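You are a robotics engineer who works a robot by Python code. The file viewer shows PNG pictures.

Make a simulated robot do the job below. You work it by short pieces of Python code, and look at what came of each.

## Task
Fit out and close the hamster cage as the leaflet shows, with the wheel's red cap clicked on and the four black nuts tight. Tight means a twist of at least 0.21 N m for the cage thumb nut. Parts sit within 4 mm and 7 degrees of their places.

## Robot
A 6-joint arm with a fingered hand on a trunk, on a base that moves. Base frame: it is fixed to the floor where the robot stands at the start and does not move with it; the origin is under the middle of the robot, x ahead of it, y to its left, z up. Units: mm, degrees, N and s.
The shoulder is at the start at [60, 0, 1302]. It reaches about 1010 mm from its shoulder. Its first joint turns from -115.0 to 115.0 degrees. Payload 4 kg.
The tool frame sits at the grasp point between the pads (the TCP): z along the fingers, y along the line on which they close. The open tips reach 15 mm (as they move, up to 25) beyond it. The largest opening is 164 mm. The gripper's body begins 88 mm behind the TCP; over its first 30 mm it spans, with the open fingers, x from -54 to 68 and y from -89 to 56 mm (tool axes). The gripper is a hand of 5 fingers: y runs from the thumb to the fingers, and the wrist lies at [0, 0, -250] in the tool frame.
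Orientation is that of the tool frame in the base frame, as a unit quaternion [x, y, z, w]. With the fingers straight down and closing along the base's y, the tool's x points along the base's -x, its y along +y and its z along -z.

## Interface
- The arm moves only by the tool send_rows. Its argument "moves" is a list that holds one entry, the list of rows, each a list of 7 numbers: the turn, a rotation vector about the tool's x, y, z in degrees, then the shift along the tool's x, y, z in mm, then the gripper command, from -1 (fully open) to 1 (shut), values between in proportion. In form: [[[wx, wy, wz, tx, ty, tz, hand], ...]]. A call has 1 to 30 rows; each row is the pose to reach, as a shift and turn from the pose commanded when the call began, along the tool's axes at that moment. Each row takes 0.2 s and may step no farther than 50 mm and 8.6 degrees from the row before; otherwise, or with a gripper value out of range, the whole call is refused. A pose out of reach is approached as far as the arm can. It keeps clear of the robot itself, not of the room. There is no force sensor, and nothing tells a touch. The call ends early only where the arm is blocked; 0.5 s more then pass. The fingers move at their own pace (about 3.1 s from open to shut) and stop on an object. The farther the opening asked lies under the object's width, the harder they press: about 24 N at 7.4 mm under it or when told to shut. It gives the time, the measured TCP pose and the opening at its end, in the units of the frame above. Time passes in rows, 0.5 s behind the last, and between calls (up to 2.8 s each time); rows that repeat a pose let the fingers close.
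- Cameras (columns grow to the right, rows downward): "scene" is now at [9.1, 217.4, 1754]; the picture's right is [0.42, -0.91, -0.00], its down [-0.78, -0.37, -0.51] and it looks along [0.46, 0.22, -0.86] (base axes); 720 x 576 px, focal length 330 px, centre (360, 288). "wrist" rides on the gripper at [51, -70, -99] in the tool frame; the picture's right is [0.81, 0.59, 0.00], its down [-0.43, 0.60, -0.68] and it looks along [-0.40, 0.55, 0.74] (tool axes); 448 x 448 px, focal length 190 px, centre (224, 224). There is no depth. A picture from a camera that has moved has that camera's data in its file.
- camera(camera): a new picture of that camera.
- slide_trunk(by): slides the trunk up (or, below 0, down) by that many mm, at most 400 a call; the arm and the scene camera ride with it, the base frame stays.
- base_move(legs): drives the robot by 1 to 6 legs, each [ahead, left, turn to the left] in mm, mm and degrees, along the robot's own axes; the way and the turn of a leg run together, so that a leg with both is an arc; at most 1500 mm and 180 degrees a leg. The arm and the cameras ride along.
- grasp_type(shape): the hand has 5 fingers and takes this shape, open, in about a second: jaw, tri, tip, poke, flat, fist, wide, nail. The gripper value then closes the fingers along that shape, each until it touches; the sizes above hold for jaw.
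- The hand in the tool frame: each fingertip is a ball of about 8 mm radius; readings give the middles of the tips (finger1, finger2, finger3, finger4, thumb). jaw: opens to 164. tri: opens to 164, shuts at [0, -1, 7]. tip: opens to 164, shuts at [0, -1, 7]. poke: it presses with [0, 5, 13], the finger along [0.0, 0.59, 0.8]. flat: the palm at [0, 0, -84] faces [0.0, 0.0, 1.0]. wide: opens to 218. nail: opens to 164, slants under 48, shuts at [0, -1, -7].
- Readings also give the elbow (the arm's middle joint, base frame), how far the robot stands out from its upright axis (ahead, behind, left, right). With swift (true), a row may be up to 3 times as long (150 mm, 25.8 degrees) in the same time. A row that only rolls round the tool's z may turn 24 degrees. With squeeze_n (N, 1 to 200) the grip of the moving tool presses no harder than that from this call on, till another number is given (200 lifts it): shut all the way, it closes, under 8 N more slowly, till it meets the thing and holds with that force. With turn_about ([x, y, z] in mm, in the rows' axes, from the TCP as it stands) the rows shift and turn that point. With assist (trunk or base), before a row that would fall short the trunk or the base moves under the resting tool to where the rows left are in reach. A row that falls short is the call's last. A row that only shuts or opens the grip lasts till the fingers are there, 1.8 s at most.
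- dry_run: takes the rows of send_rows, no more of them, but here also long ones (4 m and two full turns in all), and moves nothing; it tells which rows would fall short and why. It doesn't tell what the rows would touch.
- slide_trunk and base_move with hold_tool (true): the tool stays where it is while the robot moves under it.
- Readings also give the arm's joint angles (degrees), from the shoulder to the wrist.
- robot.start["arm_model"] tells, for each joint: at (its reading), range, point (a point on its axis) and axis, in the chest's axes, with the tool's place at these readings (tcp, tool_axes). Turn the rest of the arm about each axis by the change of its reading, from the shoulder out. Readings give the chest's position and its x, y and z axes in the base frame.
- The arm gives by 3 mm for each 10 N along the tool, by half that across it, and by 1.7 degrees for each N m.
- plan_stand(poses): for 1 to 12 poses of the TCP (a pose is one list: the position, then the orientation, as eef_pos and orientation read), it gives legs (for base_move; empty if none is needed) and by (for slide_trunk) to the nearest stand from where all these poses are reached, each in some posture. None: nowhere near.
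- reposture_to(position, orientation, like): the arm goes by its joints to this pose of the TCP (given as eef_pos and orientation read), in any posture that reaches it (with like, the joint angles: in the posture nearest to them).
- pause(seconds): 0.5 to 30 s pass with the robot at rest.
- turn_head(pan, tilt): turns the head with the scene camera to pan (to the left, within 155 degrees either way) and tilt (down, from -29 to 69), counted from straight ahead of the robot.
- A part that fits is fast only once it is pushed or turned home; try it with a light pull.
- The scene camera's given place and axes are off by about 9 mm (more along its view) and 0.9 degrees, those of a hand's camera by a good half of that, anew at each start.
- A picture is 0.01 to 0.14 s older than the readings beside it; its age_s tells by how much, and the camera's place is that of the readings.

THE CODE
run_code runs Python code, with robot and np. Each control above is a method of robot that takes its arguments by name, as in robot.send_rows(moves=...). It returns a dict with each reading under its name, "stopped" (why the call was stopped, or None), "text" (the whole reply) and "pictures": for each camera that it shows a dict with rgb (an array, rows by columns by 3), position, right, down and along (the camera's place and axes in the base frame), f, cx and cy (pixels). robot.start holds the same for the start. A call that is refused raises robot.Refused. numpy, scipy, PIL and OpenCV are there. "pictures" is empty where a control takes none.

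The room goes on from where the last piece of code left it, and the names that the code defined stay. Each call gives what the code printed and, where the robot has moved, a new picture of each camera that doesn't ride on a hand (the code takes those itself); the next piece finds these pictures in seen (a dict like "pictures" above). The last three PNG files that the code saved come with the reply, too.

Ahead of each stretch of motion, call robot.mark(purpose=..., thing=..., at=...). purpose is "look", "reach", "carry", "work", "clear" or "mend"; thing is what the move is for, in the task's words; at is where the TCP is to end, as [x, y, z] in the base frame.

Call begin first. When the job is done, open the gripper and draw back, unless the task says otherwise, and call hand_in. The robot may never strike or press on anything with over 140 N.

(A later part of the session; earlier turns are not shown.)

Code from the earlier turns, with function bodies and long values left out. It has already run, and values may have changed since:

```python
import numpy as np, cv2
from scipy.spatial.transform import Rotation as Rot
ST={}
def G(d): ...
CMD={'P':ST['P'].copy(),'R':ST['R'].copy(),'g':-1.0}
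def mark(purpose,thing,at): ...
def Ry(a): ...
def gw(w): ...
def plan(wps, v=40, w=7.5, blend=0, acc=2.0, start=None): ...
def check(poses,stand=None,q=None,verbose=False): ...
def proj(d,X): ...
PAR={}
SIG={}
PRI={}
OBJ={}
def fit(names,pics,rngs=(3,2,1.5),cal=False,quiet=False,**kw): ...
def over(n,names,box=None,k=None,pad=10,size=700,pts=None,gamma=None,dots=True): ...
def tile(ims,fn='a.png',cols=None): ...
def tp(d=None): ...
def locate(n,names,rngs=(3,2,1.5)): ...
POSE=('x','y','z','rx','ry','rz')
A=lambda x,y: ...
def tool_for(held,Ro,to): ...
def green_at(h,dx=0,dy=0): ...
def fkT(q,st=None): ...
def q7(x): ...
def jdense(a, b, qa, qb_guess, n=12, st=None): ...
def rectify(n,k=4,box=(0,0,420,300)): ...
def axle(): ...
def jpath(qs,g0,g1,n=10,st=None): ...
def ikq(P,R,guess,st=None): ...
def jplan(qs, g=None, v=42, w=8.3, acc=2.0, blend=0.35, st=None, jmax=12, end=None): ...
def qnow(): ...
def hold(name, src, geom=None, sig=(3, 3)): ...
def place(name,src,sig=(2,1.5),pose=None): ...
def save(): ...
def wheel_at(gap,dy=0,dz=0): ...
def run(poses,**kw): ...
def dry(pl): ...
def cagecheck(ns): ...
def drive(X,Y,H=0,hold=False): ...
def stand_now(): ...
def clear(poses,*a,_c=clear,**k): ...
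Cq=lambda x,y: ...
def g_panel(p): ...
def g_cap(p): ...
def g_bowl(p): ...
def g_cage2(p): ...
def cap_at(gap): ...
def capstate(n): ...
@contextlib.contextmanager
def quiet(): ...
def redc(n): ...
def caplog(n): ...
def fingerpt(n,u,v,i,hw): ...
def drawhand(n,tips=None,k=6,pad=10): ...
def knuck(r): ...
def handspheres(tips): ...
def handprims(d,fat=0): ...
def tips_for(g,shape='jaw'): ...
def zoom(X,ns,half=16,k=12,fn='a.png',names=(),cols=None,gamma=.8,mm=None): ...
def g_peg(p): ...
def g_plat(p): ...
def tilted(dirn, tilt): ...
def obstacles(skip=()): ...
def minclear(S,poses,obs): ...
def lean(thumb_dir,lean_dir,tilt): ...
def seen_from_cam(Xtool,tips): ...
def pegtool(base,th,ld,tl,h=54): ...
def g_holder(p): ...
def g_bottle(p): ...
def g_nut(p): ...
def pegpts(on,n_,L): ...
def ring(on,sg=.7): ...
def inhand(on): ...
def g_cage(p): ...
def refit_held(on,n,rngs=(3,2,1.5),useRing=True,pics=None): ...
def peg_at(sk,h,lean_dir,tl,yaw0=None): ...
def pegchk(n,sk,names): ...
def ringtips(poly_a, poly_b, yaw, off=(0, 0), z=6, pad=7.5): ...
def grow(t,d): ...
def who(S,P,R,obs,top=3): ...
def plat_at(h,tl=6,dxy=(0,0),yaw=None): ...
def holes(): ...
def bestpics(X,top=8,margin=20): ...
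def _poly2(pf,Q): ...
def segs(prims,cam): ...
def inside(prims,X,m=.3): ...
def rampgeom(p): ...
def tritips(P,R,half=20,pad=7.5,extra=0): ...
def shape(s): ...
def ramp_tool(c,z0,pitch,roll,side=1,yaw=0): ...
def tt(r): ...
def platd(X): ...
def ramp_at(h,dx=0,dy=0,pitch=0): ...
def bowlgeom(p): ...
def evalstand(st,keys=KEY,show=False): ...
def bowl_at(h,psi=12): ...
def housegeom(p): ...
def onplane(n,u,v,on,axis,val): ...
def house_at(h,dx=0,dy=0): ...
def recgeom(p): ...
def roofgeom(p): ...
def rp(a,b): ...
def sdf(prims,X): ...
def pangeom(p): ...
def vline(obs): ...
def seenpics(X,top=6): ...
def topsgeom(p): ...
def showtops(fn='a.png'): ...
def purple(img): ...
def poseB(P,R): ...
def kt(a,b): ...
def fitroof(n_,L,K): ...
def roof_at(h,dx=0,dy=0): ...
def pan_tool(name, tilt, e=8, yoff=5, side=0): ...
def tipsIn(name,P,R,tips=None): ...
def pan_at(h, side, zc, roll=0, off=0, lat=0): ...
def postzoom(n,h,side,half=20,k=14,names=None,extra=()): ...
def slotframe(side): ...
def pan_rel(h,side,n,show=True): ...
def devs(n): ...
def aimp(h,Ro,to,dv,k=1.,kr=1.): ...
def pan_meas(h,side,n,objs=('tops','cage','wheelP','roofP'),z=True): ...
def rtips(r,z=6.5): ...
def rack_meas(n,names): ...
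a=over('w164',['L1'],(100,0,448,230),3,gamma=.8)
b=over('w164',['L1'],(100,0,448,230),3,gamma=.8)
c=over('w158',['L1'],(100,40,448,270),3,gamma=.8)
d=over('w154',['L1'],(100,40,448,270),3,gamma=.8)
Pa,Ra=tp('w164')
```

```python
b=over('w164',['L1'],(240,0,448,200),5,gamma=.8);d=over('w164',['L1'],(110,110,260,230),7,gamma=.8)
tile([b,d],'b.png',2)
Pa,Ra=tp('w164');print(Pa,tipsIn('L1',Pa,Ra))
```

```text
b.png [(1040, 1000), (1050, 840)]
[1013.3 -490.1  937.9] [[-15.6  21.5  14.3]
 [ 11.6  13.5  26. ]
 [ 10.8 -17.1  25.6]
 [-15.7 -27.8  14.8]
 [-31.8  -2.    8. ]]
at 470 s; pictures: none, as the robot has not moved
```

View /workdir/runs/start0/b.png

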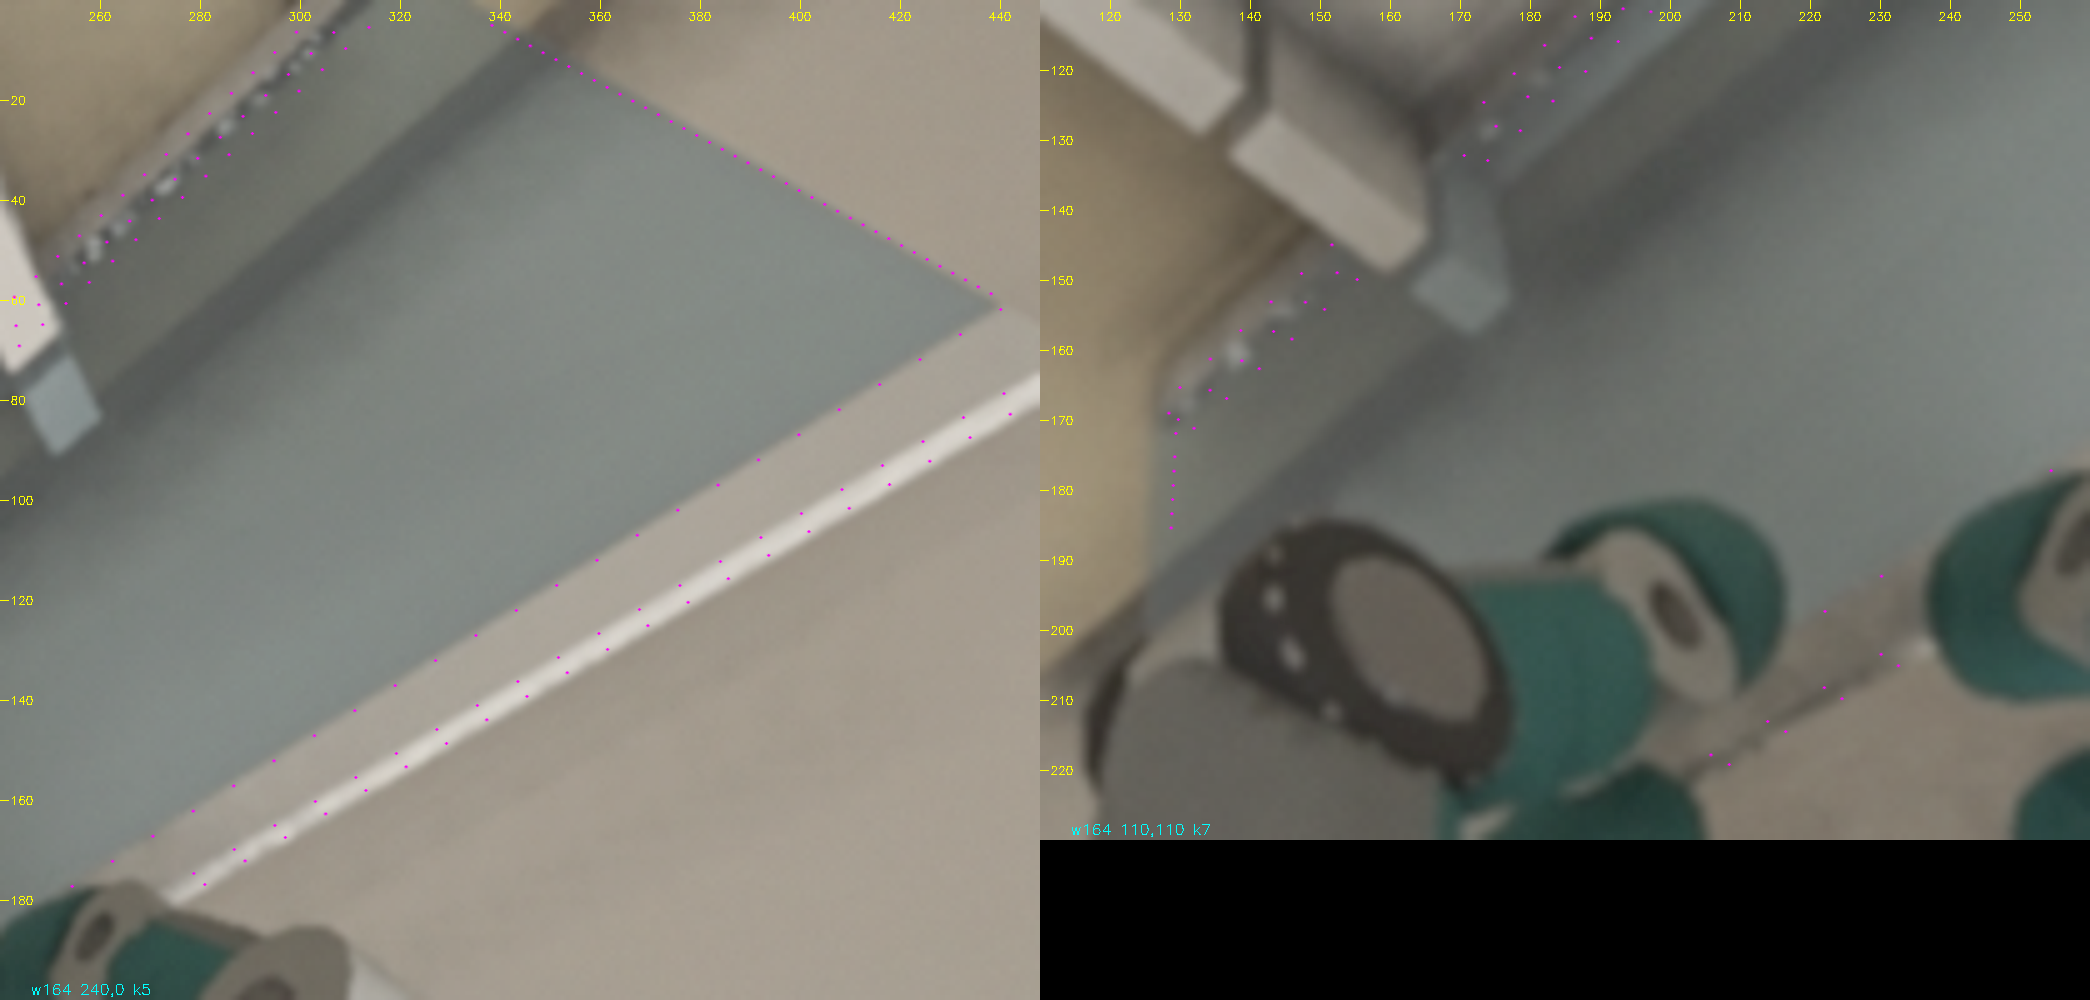

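```python
PAR['L1.x']=PRI['L1.x']=1023.0;PAR['L1.y']=PRI['L1.y']=-489.6;PAR['L1.rz']=PRI['L1.rz']=.7;PAR['L2.w']=299.
Pg,Rg=pan_tool('L1',21,12,6.8);dv=devs(164);print(dv[0],np.degrees(dv[1]))
Pc=Pg-dv[0]-np.array([-0.5,0.3,.5]);Rc=Rot.from_rotvec(-0.8*dv[1]).as_matrix()@Rg
print(CMD['P'],Pc,who(handspheres(rtips(26)),Pg,Rg,obstacles(),6))
pl=plan([(Pc+[0,0,24],Rc,None),(Pc,Rc,None)],v=11,blend=.5)
n=run(pl)
PAR['w%d.dz'%n]=-1
Pa,Ra=tp('w%d'%n);print(n,Pa-Pg)
print(tipsIn('L1',Pa,Ra))
a=over('w%d'%n,['L1'],(60,0,448,340),2.8,gamma=.8);tile([a],'a.png')
```

```text
[ 4.6  0.9 -2. ] [-0.2  0.4  0.2]
[1008.7 -491.   939.9] [1011.  -490.9  904.6] [(('L1', 0), 3.4), (('L1', 3), 3.4), (('L1', 2), 4.7), (('L1', 1), 4.7), (('wall', 11), 6.7), (('wall', 12), 6.8)]
pic 165 t 471.5 stopped None P [1014.4 -488.4  902. ] err [ 3.4  2.4 -2.7] rot err [-0.2  0.4  0.3] w 35.1 q [ 16.7  57.4   0.   79.6  15.7  23.1 -30.2] chest [ 265.2 -318.2 1249. ]
165 [-0.7  1.3 -2.2]
[[-14.2  24.7 -22.4]
 [ 13.   16.8 -10.8]
 [ 12.5 -13.8 -11.4]
 [-14.  -24.6 -22.3]
 [-30.2   1.2 -29. ]]
a.png [(1086, 951)]
at 472 s; pictures: scene, a.png
```

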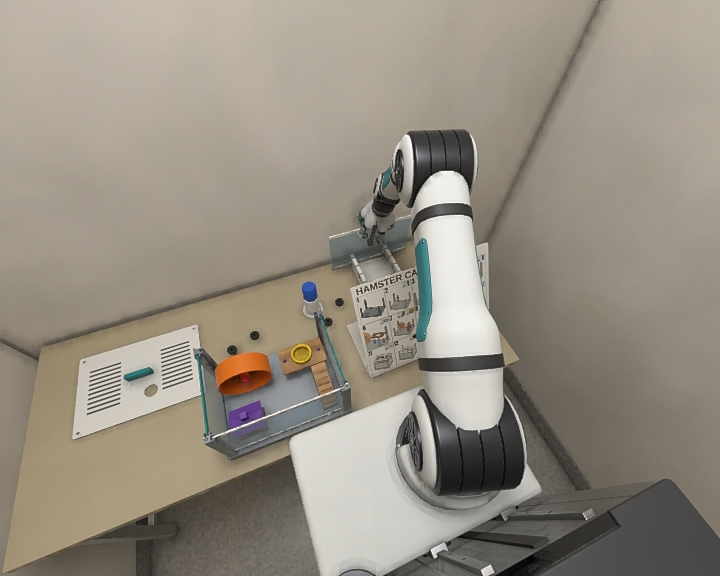

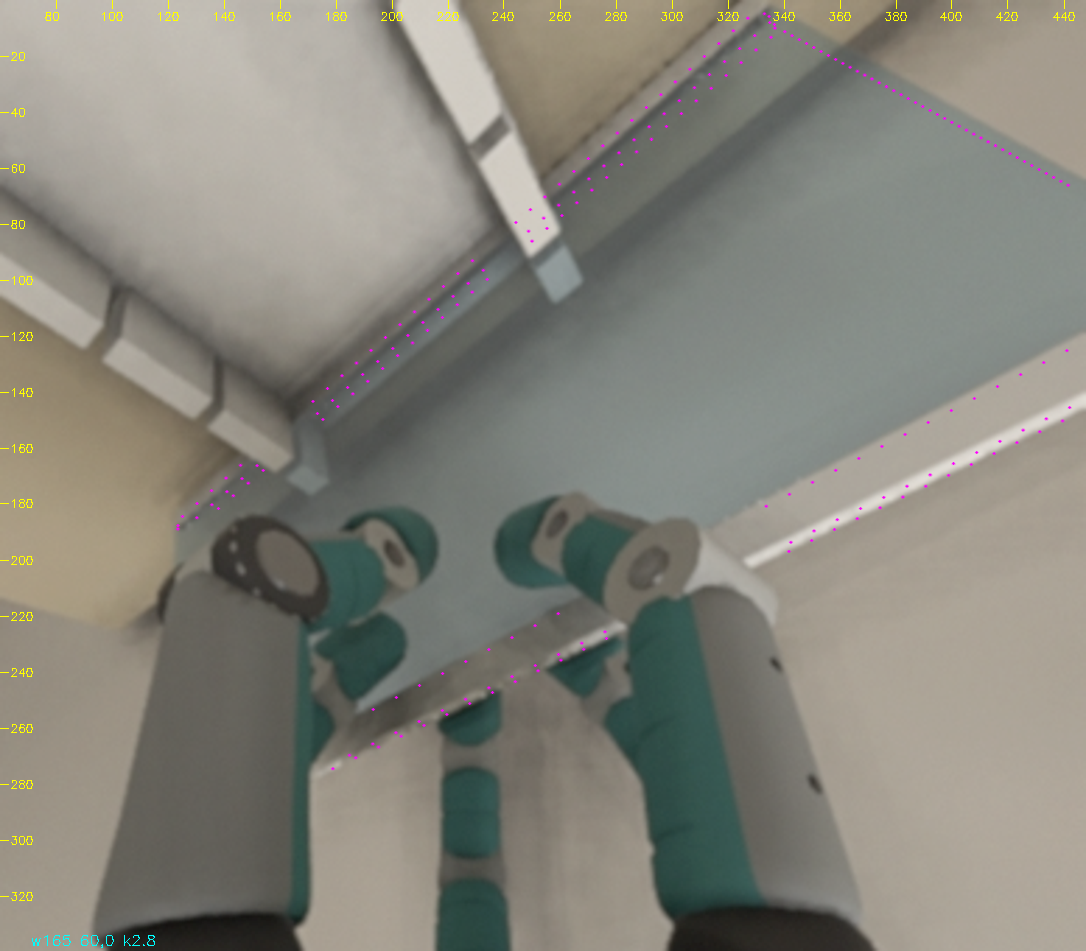

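```python
locate(165,['L1'],rngs=(2,1.5,1.2))
dv=devs(165);print(dv[0],np.degrees(dv[1]))
Pq,Rq=pan_tool('L1',17,12,4.5)
print(who(handspheres(rtips(18.5)),Pq,Rq,obstacles(skip=('L1',)),2))
Rc=Rot.from_rotvec(-0.8*dv[1]).as_matrix()@Rq;Pc=Pq-0.9*dv[0]
print(CMD['P'],Pc)
pl=plan([(Pc,Rc,gw(22))],v=12,w=3)
pl+= [(Pc,Rc,gw(8)),(Pc,Rc,1.0)]
n=run(pl,squeeze_n=22)
print(ST['tips'])
PAR['w%d.dz'%n]=-1
Pa,Ra=tp('w%d'%n);print(tipsIn('L1',Pa,Ra))
a=over('w%d'%n,['L1'],(60,0,448,340),2.8,gamma=.8);tile([a],'a.png')
```

```text
w165 dp [ 0.1  0.1  0.1  0.   0.  -0. ] sd [0.3 0.5 0.2] {'L1': (108, 0.35)} tool [1014.5 -488.3  902.1]
[ 3.5  2.5 -2.6] [-0.2  0.5  0.3]
[(('wall', 11), 3.7), (('wall', 12), 3.8)]
[1011.  -490.9  904.6] [1014.3 -491.9  906.7]
pic 166 t 482.6 stopped None P [1016.8 -489.6  905.6] err [ 2.5  2.3 -1.1] rot err [-0.1  0.8  0.3] w 23.2 q [ 16.3  59.2   0.   74.4   9.6  30.4 -24.1] chest [ 265.3 -318.3 1249. ]
[[  8.7  -6.    1. ]
 [  7.3  11.    2.9]
 [ -7.6  11.5   2.6]
 [ -8.1  -6.2   1.5]
 [ -0.5 -13.2   2.4]]
[[-11.8   8.7 -11.5]
 [  5.1   7.3  -8.5]
 [  5.5  -7.6  -8.1]
 [-11.8  -8.1 -12. ]
 [-18.3  -0.5 -14.9]]
a.png [(1086, 951)]
at 483 s; pictures: scene, a.png
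```

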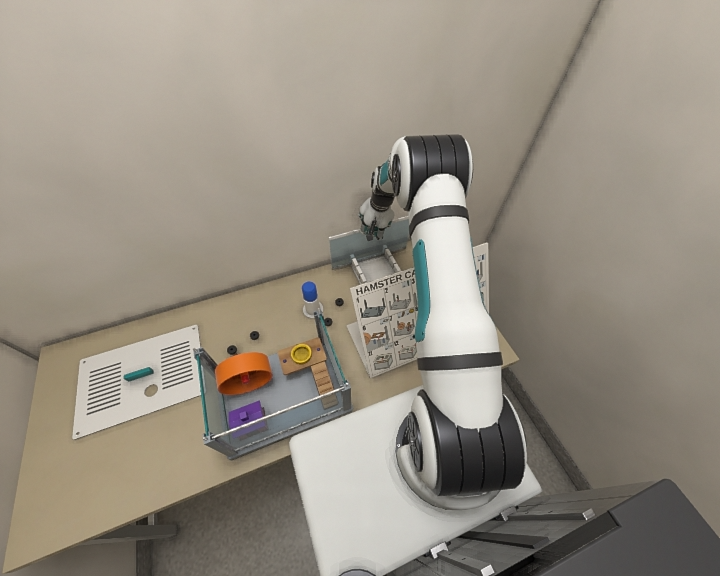

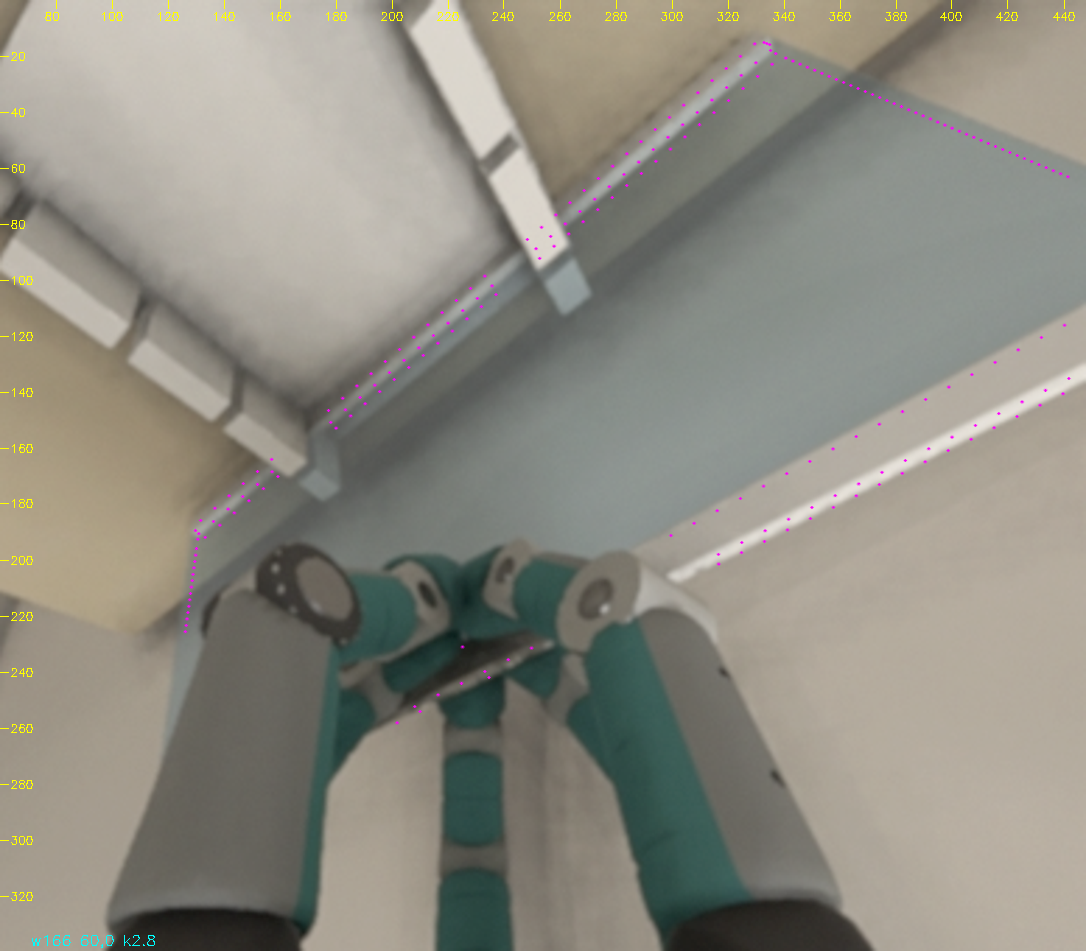

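```python
piv=np.array([0,2.5,2.]);c0=CMD['P']+CMD['R']@piv;R00=CMD['R'].copy()
lean0=np.degrees(np.arcsin(R00[0,2]));print(lean0)
def lp(h,fw,ln,dy=0):
    R=Ry(lean0-ln)@R00;return (c0+np.array([-fw,dy,h])-R@piv,R,None)
pl=plan([lp(18,1,15),lp(36,3.5,10)],v=10,w=2.5,blend=.5);print(len(pl),pl[-1][1])
clear([(p+np.array([2.5,2,-1]),r,g) for p,r,g in pl],None,ST['tips'],('L1',))
mark('carry','last long wall panel',[748,-74,921])
n=run(pl)
print(ST['tips'])
a=over('w%d'%n,[],(60,0,448,340),2.8,gamma=.8);tile([a],'a.png')
```

```text
17.788152260988117
6 [[-0.   1.   0.2]
 [ 1.   0.   0. ]
 [ 0.   0.2 -1. ]]
clear: wall/k2 3.7@5, wall/k3 3.7@5, wall/f2 4.7@5, wall/f3 4.7@5, wall/palm 9.2@5
pic 167 t 484.4 stopped None P [1013.8 -487.7  940.7] err [ 2.8  4.2 -2.4] rot err [-0.3  0.2  0.4] w 23.1 q [ 15.5  58.6   0.   68.1   3.7  43.8 -18.1] chest [ 265.7 -318.2 1249. ]
[[  6.9  -5.7   1. ]
 [  6.5  10.6   2.6]
 [ -5.8   8.9   2.8]
 [ -6.9  -4.6   0.8]
 [  0.1 -12.4   2.2]]
a.png [(1086, 951)]
at 485 s; pictures: scene, a.png
```

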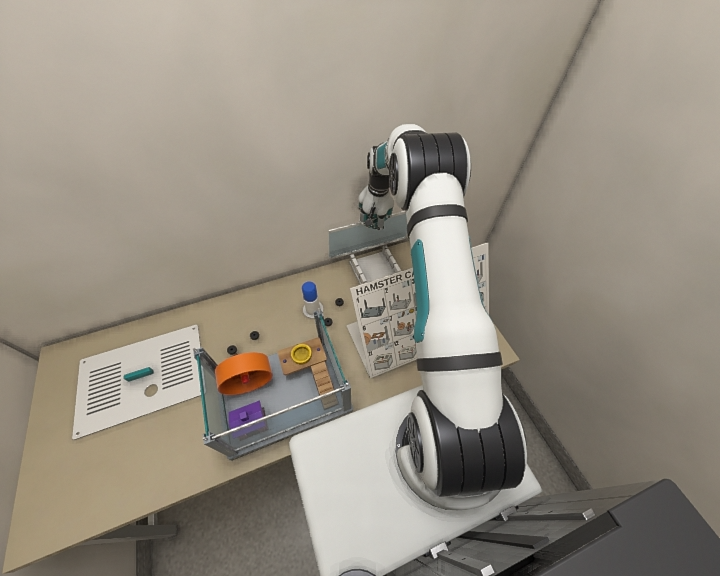

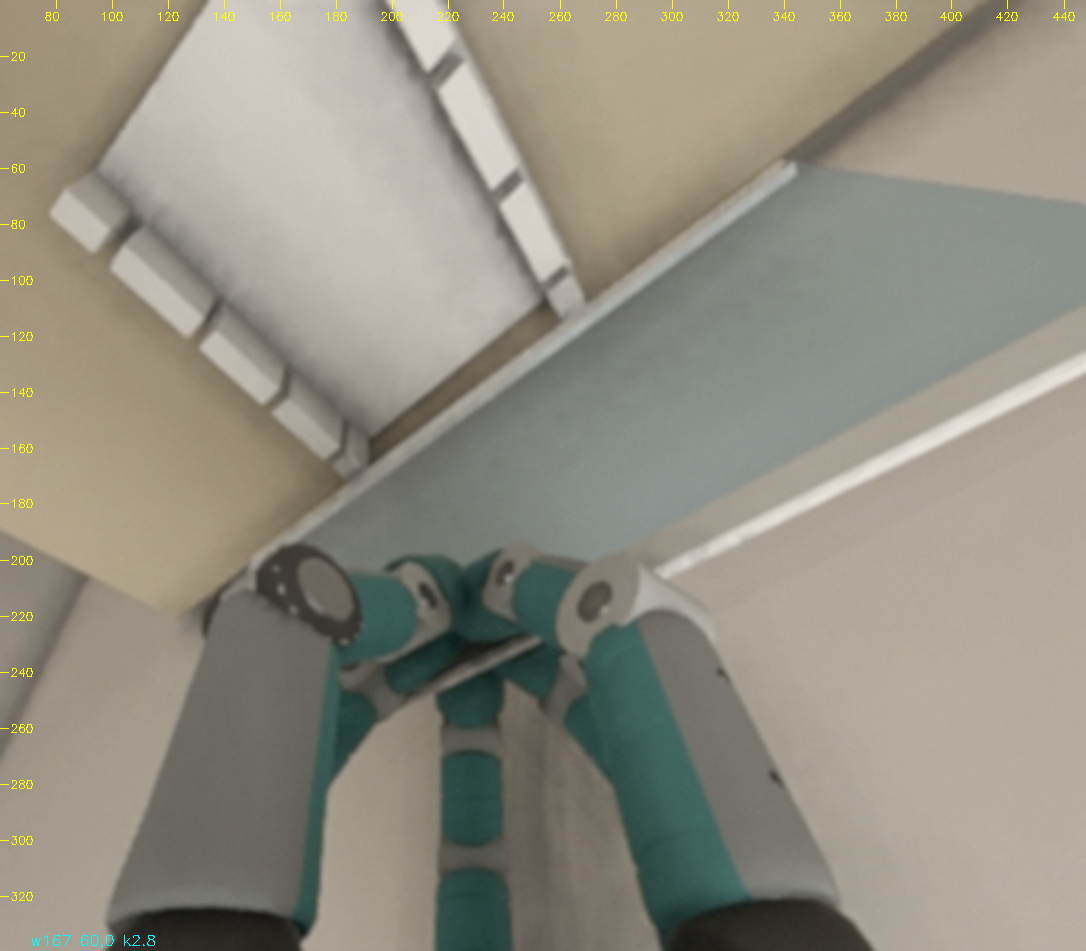

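```python
hold('hL1','L1')
OBJ['L1'].pics=[0,165]
OBJ['hL1'].R0=OBJ['hL2'].R0.copy()
ym=(ST['tips'][[0,3],1].mean()+ST['tips'][[1,2],1].mean())/2;print(ym)
best=None
for k,v in zip(('x','y','z','rx','ry','rz'),(0,ym,-9,1.0,0,0)): PAR['hL1.'+k]=PRI['hL1.'+k]=v
SIG['hL1.y']=.3
def corner_px(h,n):
    Rl,tl=OBJ[h].pose(G('w%d'%n));w=PAR[OBJ[h].keys['w']];hh=PAR[OBJ[h].keys['h']]
    return [proj('w%d'%n,tl+Rl@np.array(p)) for p in ([-2,w/2,-hh],[-2,-w/2,-hh],[-2,60,0])]
for rx in (-2,0,2,4):
    PAR['hL1.rx']=rx;print(rx,corner_px('hL1',167))
```

```text
2.3
-2 [array([341. ,  67.8]), array([154.9, 205.2]), array([310.6, 193.6])]
0 [array([339.5,  62. ]), array([152.1, 203. ]), array([310.7, 193.7])]
2 [array([338.1,  56.1]), array([149.3, 200.8]), array([310.7, 193.7])]
4 [array([336.7,  49.9]), array([146.4, 198.6]), array([310.7, 193.8])]
at 485 s; pictures: none, as the robot has not moved
```

```python
PAR['hL1.rx']=PRI['hL1.rx']=1.2;PAR['hL1.x']=PRI['hL1.x']=1.5;PAR['hL1.ry']=PRI['hL1.ry']=0.5
fit(['hL1'],['w167'],(4,3,2,1.5),only=POSE);inhand('hL1')
a=over('w167',['hL1'],(120,30,448,280),3.2,gamma=.8);tile([a],'a.png')
Rl,tl=OBJ['hL1'].pose();print([tl+Rl@np.array([0,s*149.5,-166]) for s in (1,-1)])
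```

```text
hL1 {'x': '1.40+-0.74', 'y': '2.19+-0.29', 'z': '-9.94+-0.36', 'rx': '2.05+-0.10', 'ry': '-0.15+-0.24', 'rz': '0.55+-0.15', 't': np.float64(3.71), 'hs': np.float64(10.19), 'h': np.float64(165.89), 'w': 299.0}
hL1     {'w167': (191, 0.32)}
hL1 world origin [1014.2 -486.3  950.9] axis [-0.1  0.   1. ] tilt from vertical 7.8 | in tool [ 1.4  2.2 -9.9] axis [ 0.  0. -1.] tilt 2.1
a.png [(1049, 800)]
[array([1036.3, -337.6,  785.6]), array([1037. , -636.6,  787.2])]
at 485 s; pictures: a.png
```

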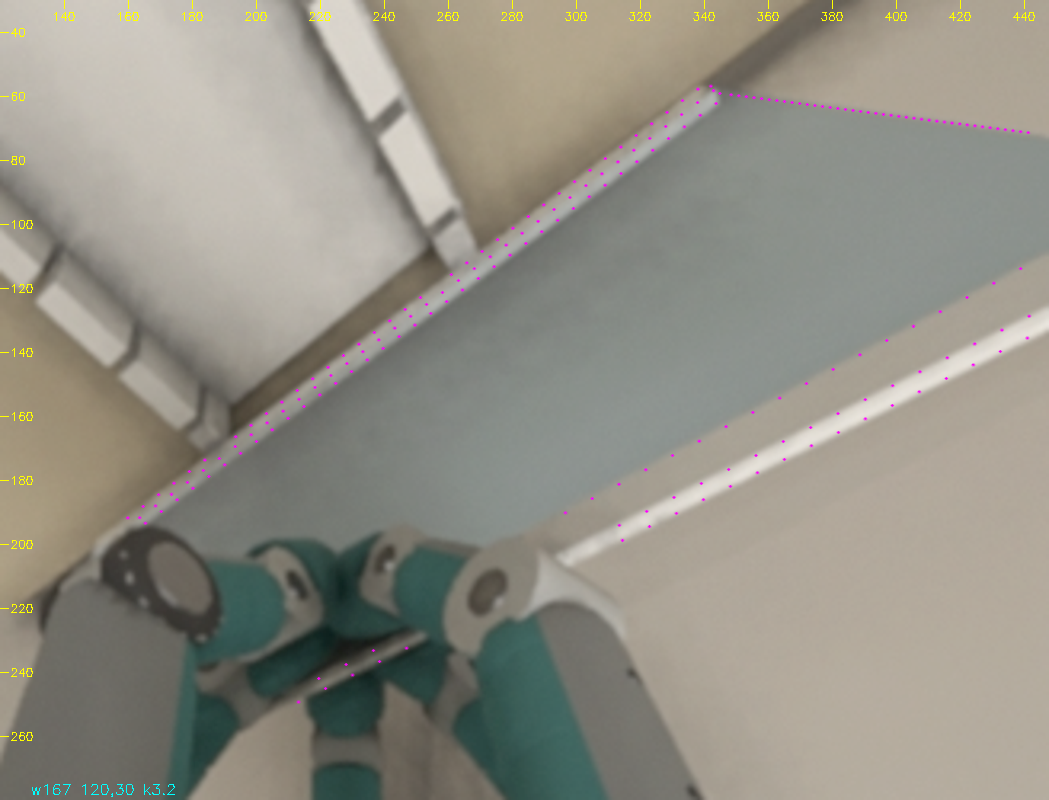

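```python
PAR['hL1.rx']=PRI['hL1.rx']=0.
Ro,to=pan_at('hL1','back',957,1.0,0.5);Ph,Rh=tool_for('hL1',Ro,to);print(Ph)
Ph=Ph-np.array([2.5,2.,-.5]) 
wps=[lp(66,10,9)+(.6,),lp(150,45,3,50),([925,-250,1135],Rh,None),([850,-120,1145],Rh,None),(Ph+[14,-3,24],Rh,None,.8),(Ph,Rh,None,.4)]
pl=plan(wps,v=36,w=7,blend=1.0,acc=2.5);check(pl)
m=clear(pl,'hL1',ST['tips'],('L1',))
if dry(pl) and m>3:
    n=run(pl)
    print(ST['tips'])
    X=pan_meas('hL1','back',n,objs=('tops','wheelP','platP','bowlP'),z=False)
    a=over('w%d'%n,['hL1','tops'],(60,0,448,300),2.6,gamma=.8);tile([a],'b.png')
    postzoom(n,'hL1','back')
```

```text
[ 746.1  -73.  1115.5]
23 rows; max err 0.0 qmin [-29.7  16.5  68.9  -0.6  43.9 -18.5] qmax [ 15.9  57.9 110.    4.2  63.7  29.3] max step 3.9985692370644017 end [-29.7  16.7 110.   -0.6  53.6  29.3]
clear: wall/k2 7.3@0, wall/f2 8.3@0, wall/k3 8.6@0, wall/f3 9.6@0, wall/palm 12.3@0, tops/held 12.4@22, rack/held 14.0@0, wall/held 18.0@0
dry: ['every row is in reach']
pic 168 t 491.5 stopped None P [ 745.8  -72.6 1114.7] err [ 2.2  2.3 -1.3] rot err [-0.1  0.3  0. ] w 23.1 q [-29.5  17.2   0.  109.4  -0.5  54.   28.9] chest [ 262.9 -315.6 1249. ]
[[  6.9  -5.7   1. ]
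 [  6.5  10.6   2.6]
 [ -6.3   9.8   1.5]
 [ -6.9  -4.6   0.8]
 [  0.1 -12.4   2.2]]
w168 dp [-0.8 -0.8 -1.5  0.  -0.   0.1] sd [0.2 0.2 0.2] {'tops': (64, 0.31), 'wheelP': (94, 0.28), 'platP': (113, 0.29), 'bowlP': (55, 0.47)} tool [ 745.1  -73.5 1113.2]
hL1 {'x': '0.85+-0.85', 'y': '2.20+-0.29', 'z': '-9.31+-0.37', 'rx': '-0.65+-0.10', 'ry': '0.94+-0.26', 'rz': '0.01+-0.18', 't': np.float64(3.71), 'hs': np.float64(10.19), 'h': np.float64(165.89), 'w': 299.0}
hL1     {'w168': (161, 0.4)}
corners (normal, along, z): low+ [ -1.8 150.9 956.6] low- [   2.  -148.1  956.6] top+ [  -2.9  150.9 1122.5] top- [   0.9 -148.1 1122.5]
b.png [(1008, 780)]
a.png [(560, 560), (560, 560), (560, 560), (560, 560)]
at 492 s; pictures: scene, b.png, a.png
```

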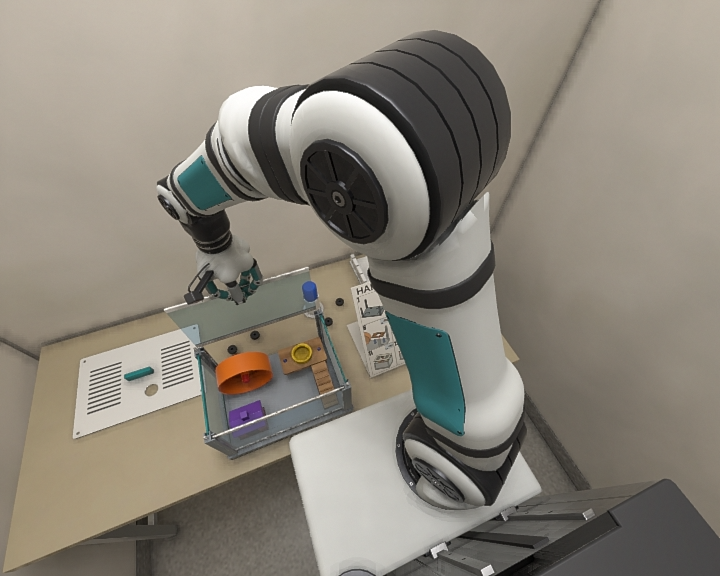

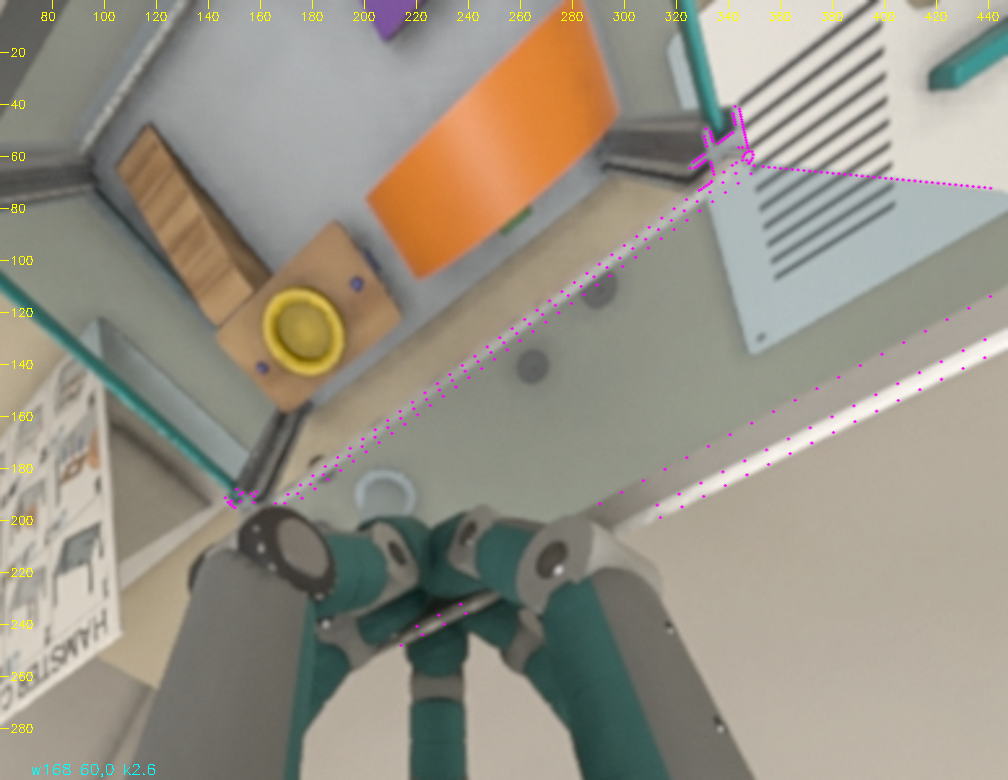

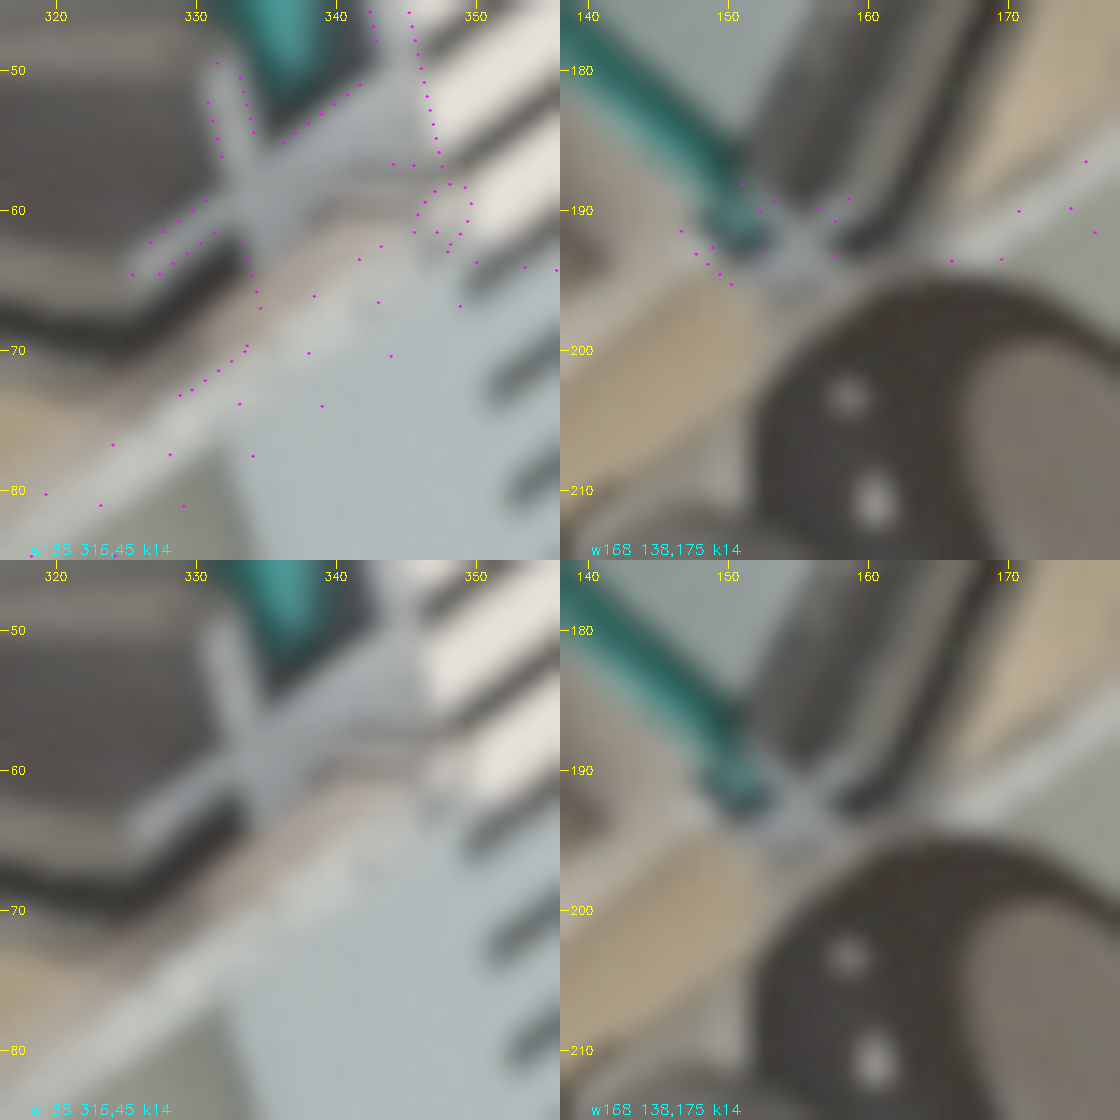

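```python
for k,v in zip(('x','y','z','rx','ry','rz'),(1.4,2.2,-9.9,0.55,0.,0.5)): PAR['hL1.'+k]=PRI['hL1.'+k]=v
fit(['hL1'],['w168'],(1.5,1.2,1.2),only=POSE);pan_rel('hL1','back',168)
locate('s168',['cage','lid','tops'])
a=over('w168',['hL1'],(280,45,400,125),8,gamma=.8);b=over('w168',['hL1'],(150,140,270,220),8,gamma=.8)
c=over('s168',['hL1'],(155,290,225,360),12,gamma=.8);d=over('s168',['hL1'],(265,260,335,330),12,gamma=.8)
tile([a,b,c,d],'a.png',2)
```

```text
hL1 {'x': '1.65+-0.76', 'y': '2.07+-0.29', 'z': '-9.96+-0.37', 'rx': '0.70+-0.10', 'ry': '0.00+-0.24', 'rz': '0.57+-0.15', 't': np.float64(3.71), 'hs': np.float64(10.19), 'h': np.float64(165.89), 'w': 299.0}
hL1     {'w168': (170, 0.24)}
corners (normal, along, z): low+ [ -4.4 148.9 954.8] low- [  -3.4 -150.   959.7] top+ [  -1.6  151.7 1120.7] top- [  -0.7 -147.3 1125.6]
s168 dp [ 0.7 -0.3 -1.1  0.   0.   0. ] sd [0.5 0.5 0.5] {'cage': (221, 0.21), 'lid': (116, 0.12), 'tops': (52, 0.25)} tool [ 745.1  -73.5 1113.2]
a.png [(960, 640), (960, 640), (840, 840), (840, 840)]
at 492 s; pictures: a.png
```

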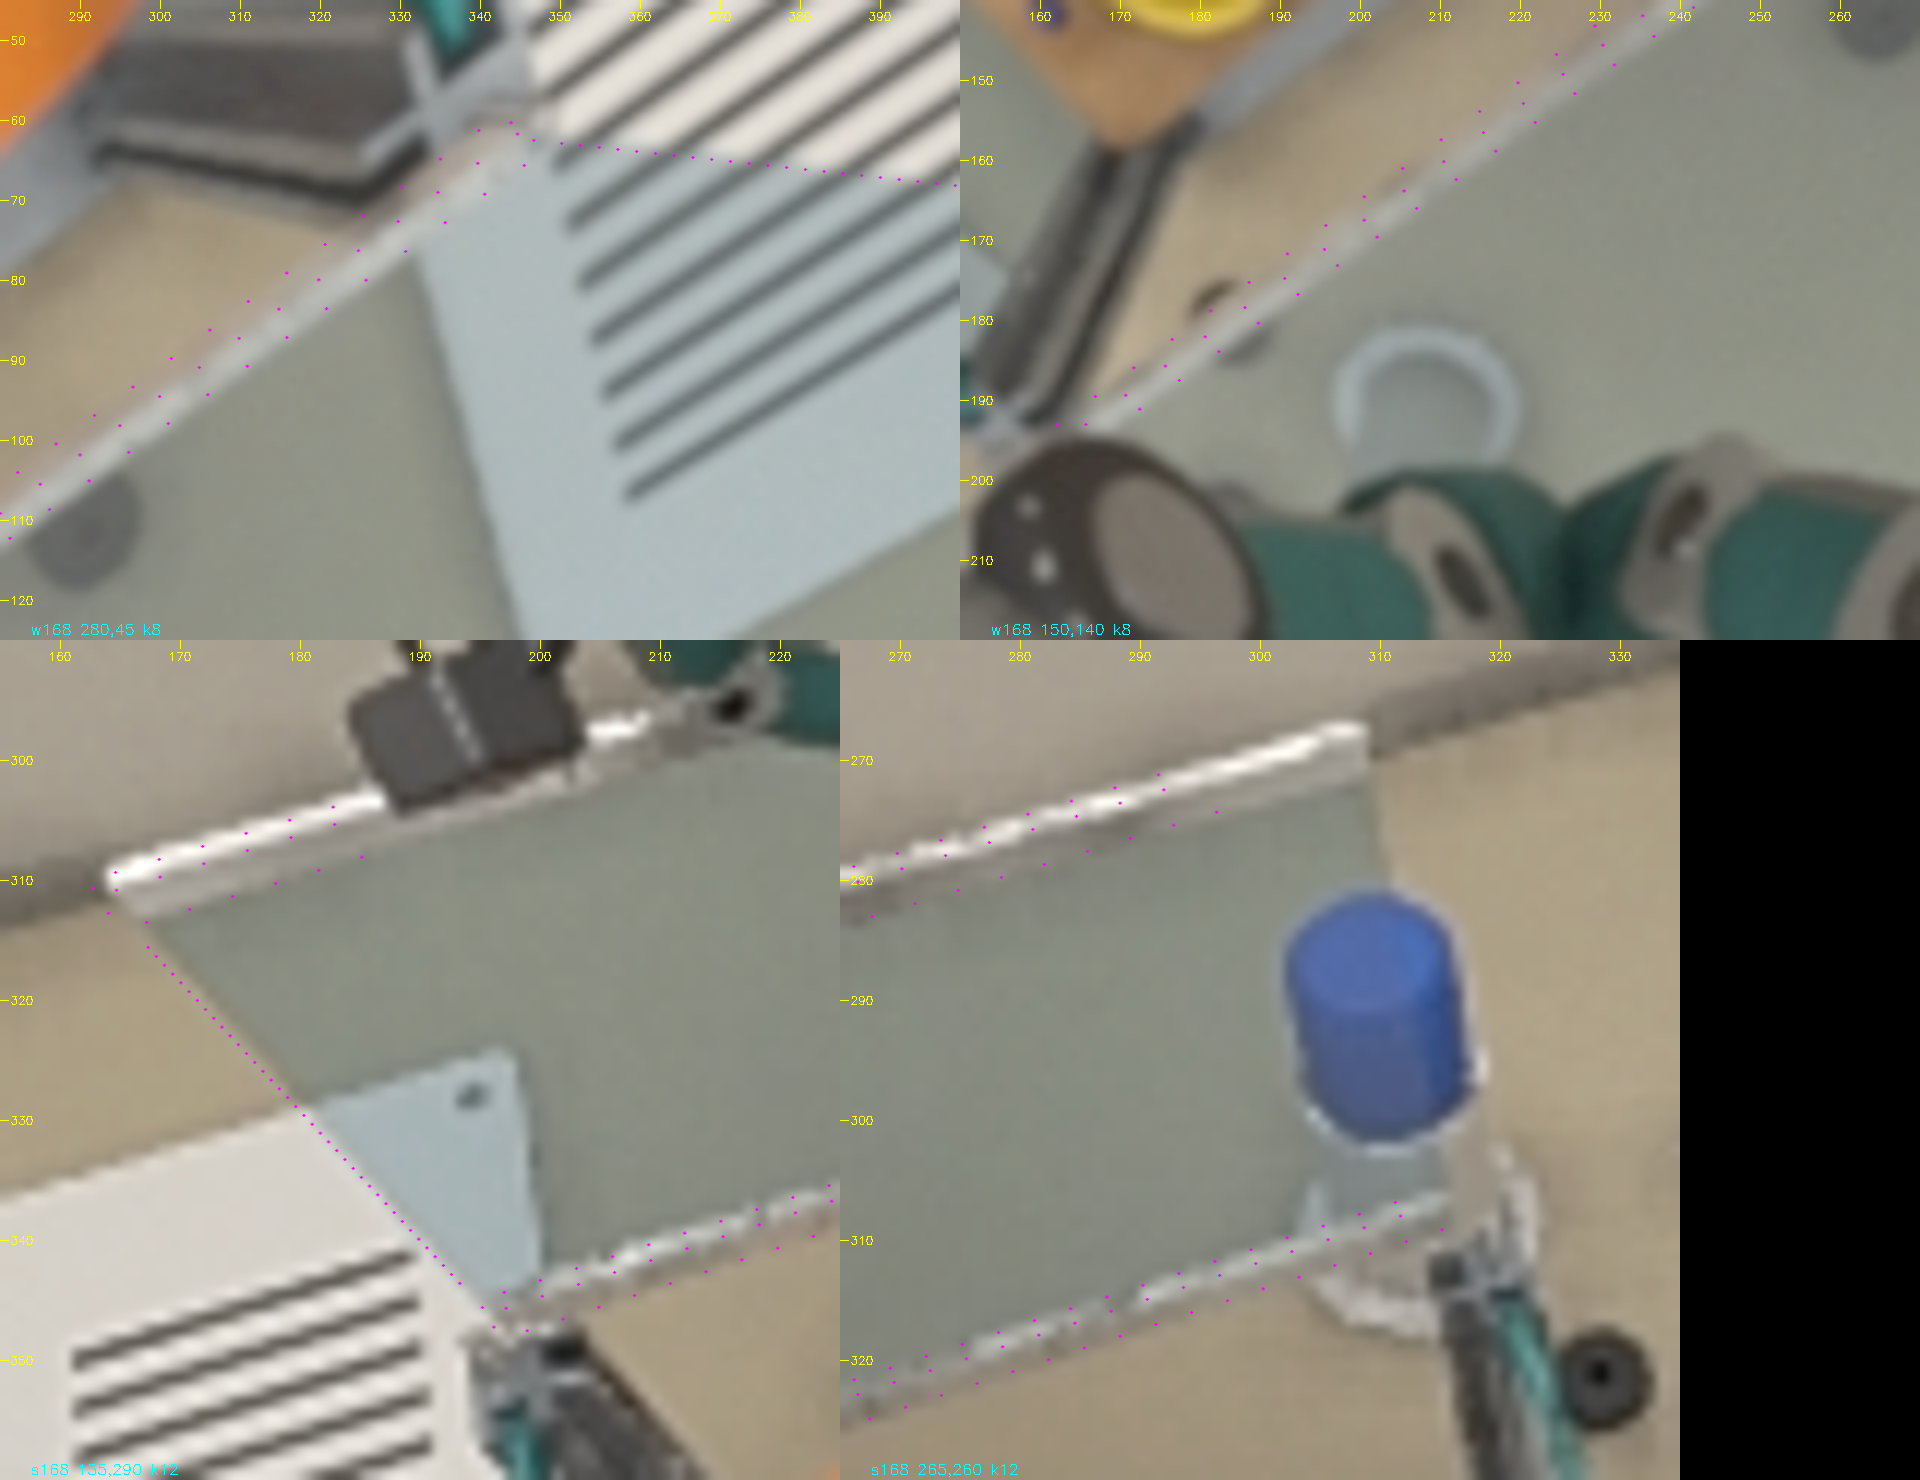

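```python
dv=devs(168);print(dv[0],np.degrees(dv[1]))
w1=aimp('hL1',*pan_at('hL1','back',943,1.8,2.1,-.3),dv,1,1);w2=aimp('hL1',*pan_at('hL1','back',925.5,1.8,2.1,-.3),dv,1,1)
print(CMD['P'],w1[0],w2[0])
pl=plan([w1+(None,),w2+(None,)],v=7,w=1.5,blend=.5);print(len(pl))
n=run(pl)
locate(n,['tops','wheelP','platP','bowlP'])
fit(['hL1'],['w%d'%n],(1.5,1.2,1.2),only=POSE);pan_rel('hL1','back',n);postzoom(n,'hL1','back')
```

```text
[ 1.5  1.5 -2.9] [-0.1  0.3  0.2]
[ 743.6  -75.  1116. ] [ 744.6  -74.1 1106.4] [ 744.6  -74.1 1088.9]
6
pic 169 t 495.3 stopped None P [ 746.   -69.9 1088.3] err [ 1.4  4.2 -0.6] rot err [-0.2  0.8  0.2] w 23.1 q [-30.3  19.7   0.  110.2  -1.9  50.6  30.6] chest [ 263.  -315.6 1249. ]
w169 dp [ 0.3 -1.  -1.3  0.  -0.1  0.1] sd [0.2 0.2 0.2] {'tops': (49, 0.23), 'wheelP': (96, 0.23), 'platP': (118, 0.3), 'bowlP': (50, 0.27)} tool [ 746.3  -70.9 1087. ]
hL1 {'x': '0.86+-0.77', 'y': '2.10+-0.29', 'z': '-9.41+-0.39', 'rx': '0.46+-0.10', 'ry': '0.61+-0.26', 'rz': '0.82+-0.16', 't': np.float64(3.71), 'hs': np.float64(10.19), 'h': np.float64(165.89), 'w': 299.0}
hL1     {'w169': (162, 0.21)}
corners (normal, along, z): low+ [ -0.3 150.  927.3] low- [  -0.8 -149.   933.8] top+ [   0.3  153.6 1093.1] top- [  -0.2 -145.3 1099.7]
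a.png [(560, 560), (560, 560), (560, 560), (560, 560)]
at 496 s; pictures: scene, a.png
```

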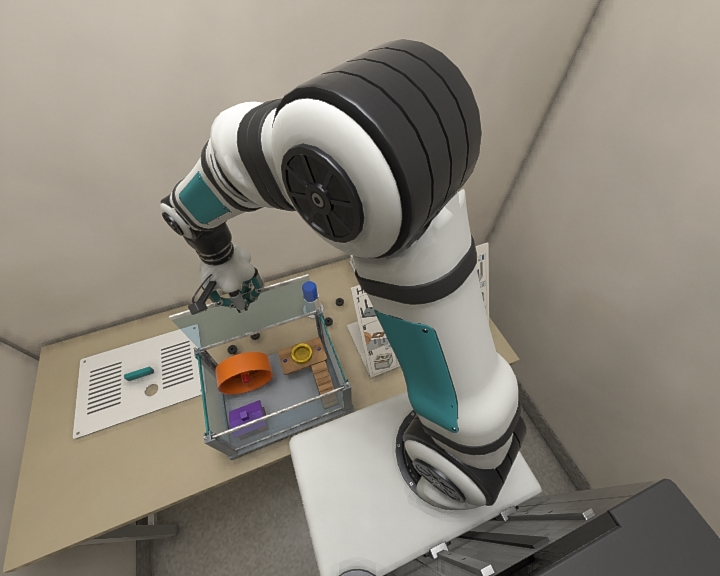

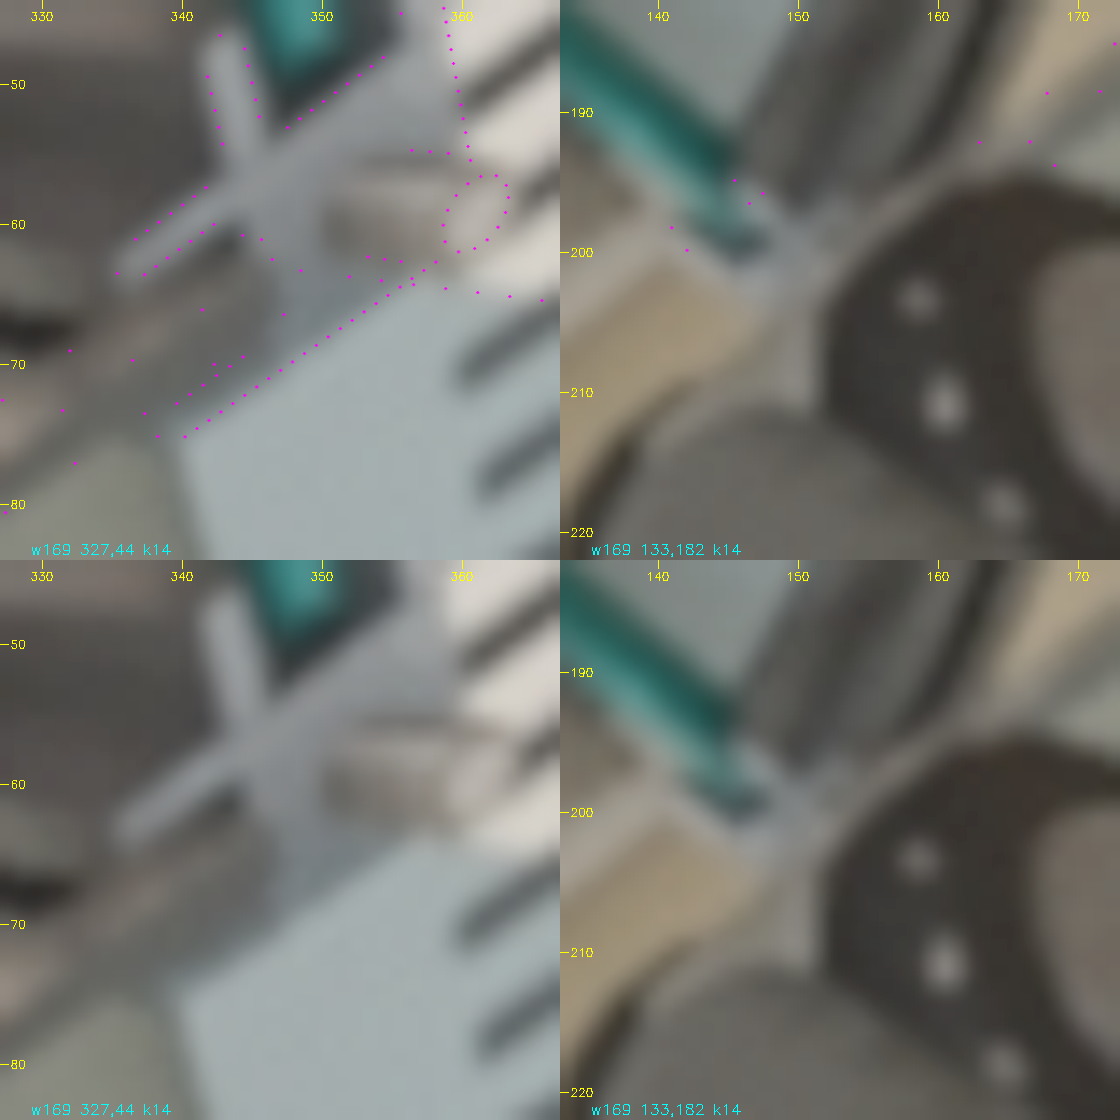

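```python
fit(['hL1'],['w168','w169'],(1.5,1.2),only=POSE,quiet=True);pan_rel('hL1','back',169)
dv=devs(169);print(dv[0],np.degrees(dv[1]))
w0=aimp('hL1',*pan_at('hL1','back',924.5,2.0,1.3,.2),dv,1,1)
wa=aimp('hL1',*pan_at('hL1','back',923,1.8,-1.6,.2),dv,1,1)
wb=aimp('hL1',*pan_at('hL1','back',920,0.2,-1.6,.2),dv,1,1)
wc=aimp('hL1',*pan_at('hL1','back',908,0,-.3,.2),dv,1,1)
print(CMD['P'],w0[0],wa[0],wb[0],wc[0])
pl=plan([w0+(None,.4),wa+(None,.4),wb+(None,.6),wc+(None,)],v=5,w=.8,acc=1,blend=.3);print(len(pl))
n=run(pl)
locate(n,['tops','wheelP','platP','bowlP'])
fit(['hL1'],['w%d'%n],(1.5,1.2,1.2),only=POSE);pan_rel('hL1','back',n);postzoom(n,'hL1','back')
```

```text
corners (normal, along, z): low+ [ -0.8 149.8 927.2] low- [  -0.6 -149.2  933.2] top+ [   0.   153.1 1093.1] top- [   0.2 -145.8 1099.1]
[ 1.7  3.2 -1.9] [-0.2  0.7  0.3]
[ 744.6  -74.1 1088.9] [ 744.7  -73.3 1088.4] [ 744.7  -70.9 1086.4] [ 744.7  -75.4 1079.3] [ 744.8  -77.2 1066.7]
9
pic 170 t 499.7 stopped None P [ 746.4  -73.8 1065.6] err [ 1.6  3.5 -1.1] rot err [-0.1  0.2  0.3] w 23.1 q [-29.6  20.9   0.  112.2  -1.2  46.1  29.5] chest [ 262.9 -315.6 1249. ]
w170 dp [-0.4 -1.  -0.5 -0.  -0.   0.1] sd [0.2 0.2 0.1] {'tops': (47, 0.2), 'wheelP': (101, 0.22), 'platP': (126, 0.31), 'bowlP': (49, 0.16)} tool [ 746.   -74.7 1065.1]
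hL1 {'x': '0.79+-0.81', 'y': '2.12+-0.29', 'z': '-9.51+-0.41', 'rx': '0.72+-0.10', 'ry': '0.47+-0.28', 'rz': '0.57+-0.16', 't': np.float64(3.71), 'hs': np.float64(10.19), 'h': np.float64(165.89), 'w': 299.0}
hL1     {'w170': (169, 0.25)}
corners (normal, along, z): low+ [  0.3 148.8 908.1] low- [   0.8 -150.2  909.4] top+ [  -0.7  149.5 1074. ] top- [  -0.1 -149.5 1075.3]
a.png [(560, 560), (560, 560), (560, 560), (560, 560)]
at 500 s; pictures: scene, a.png
```

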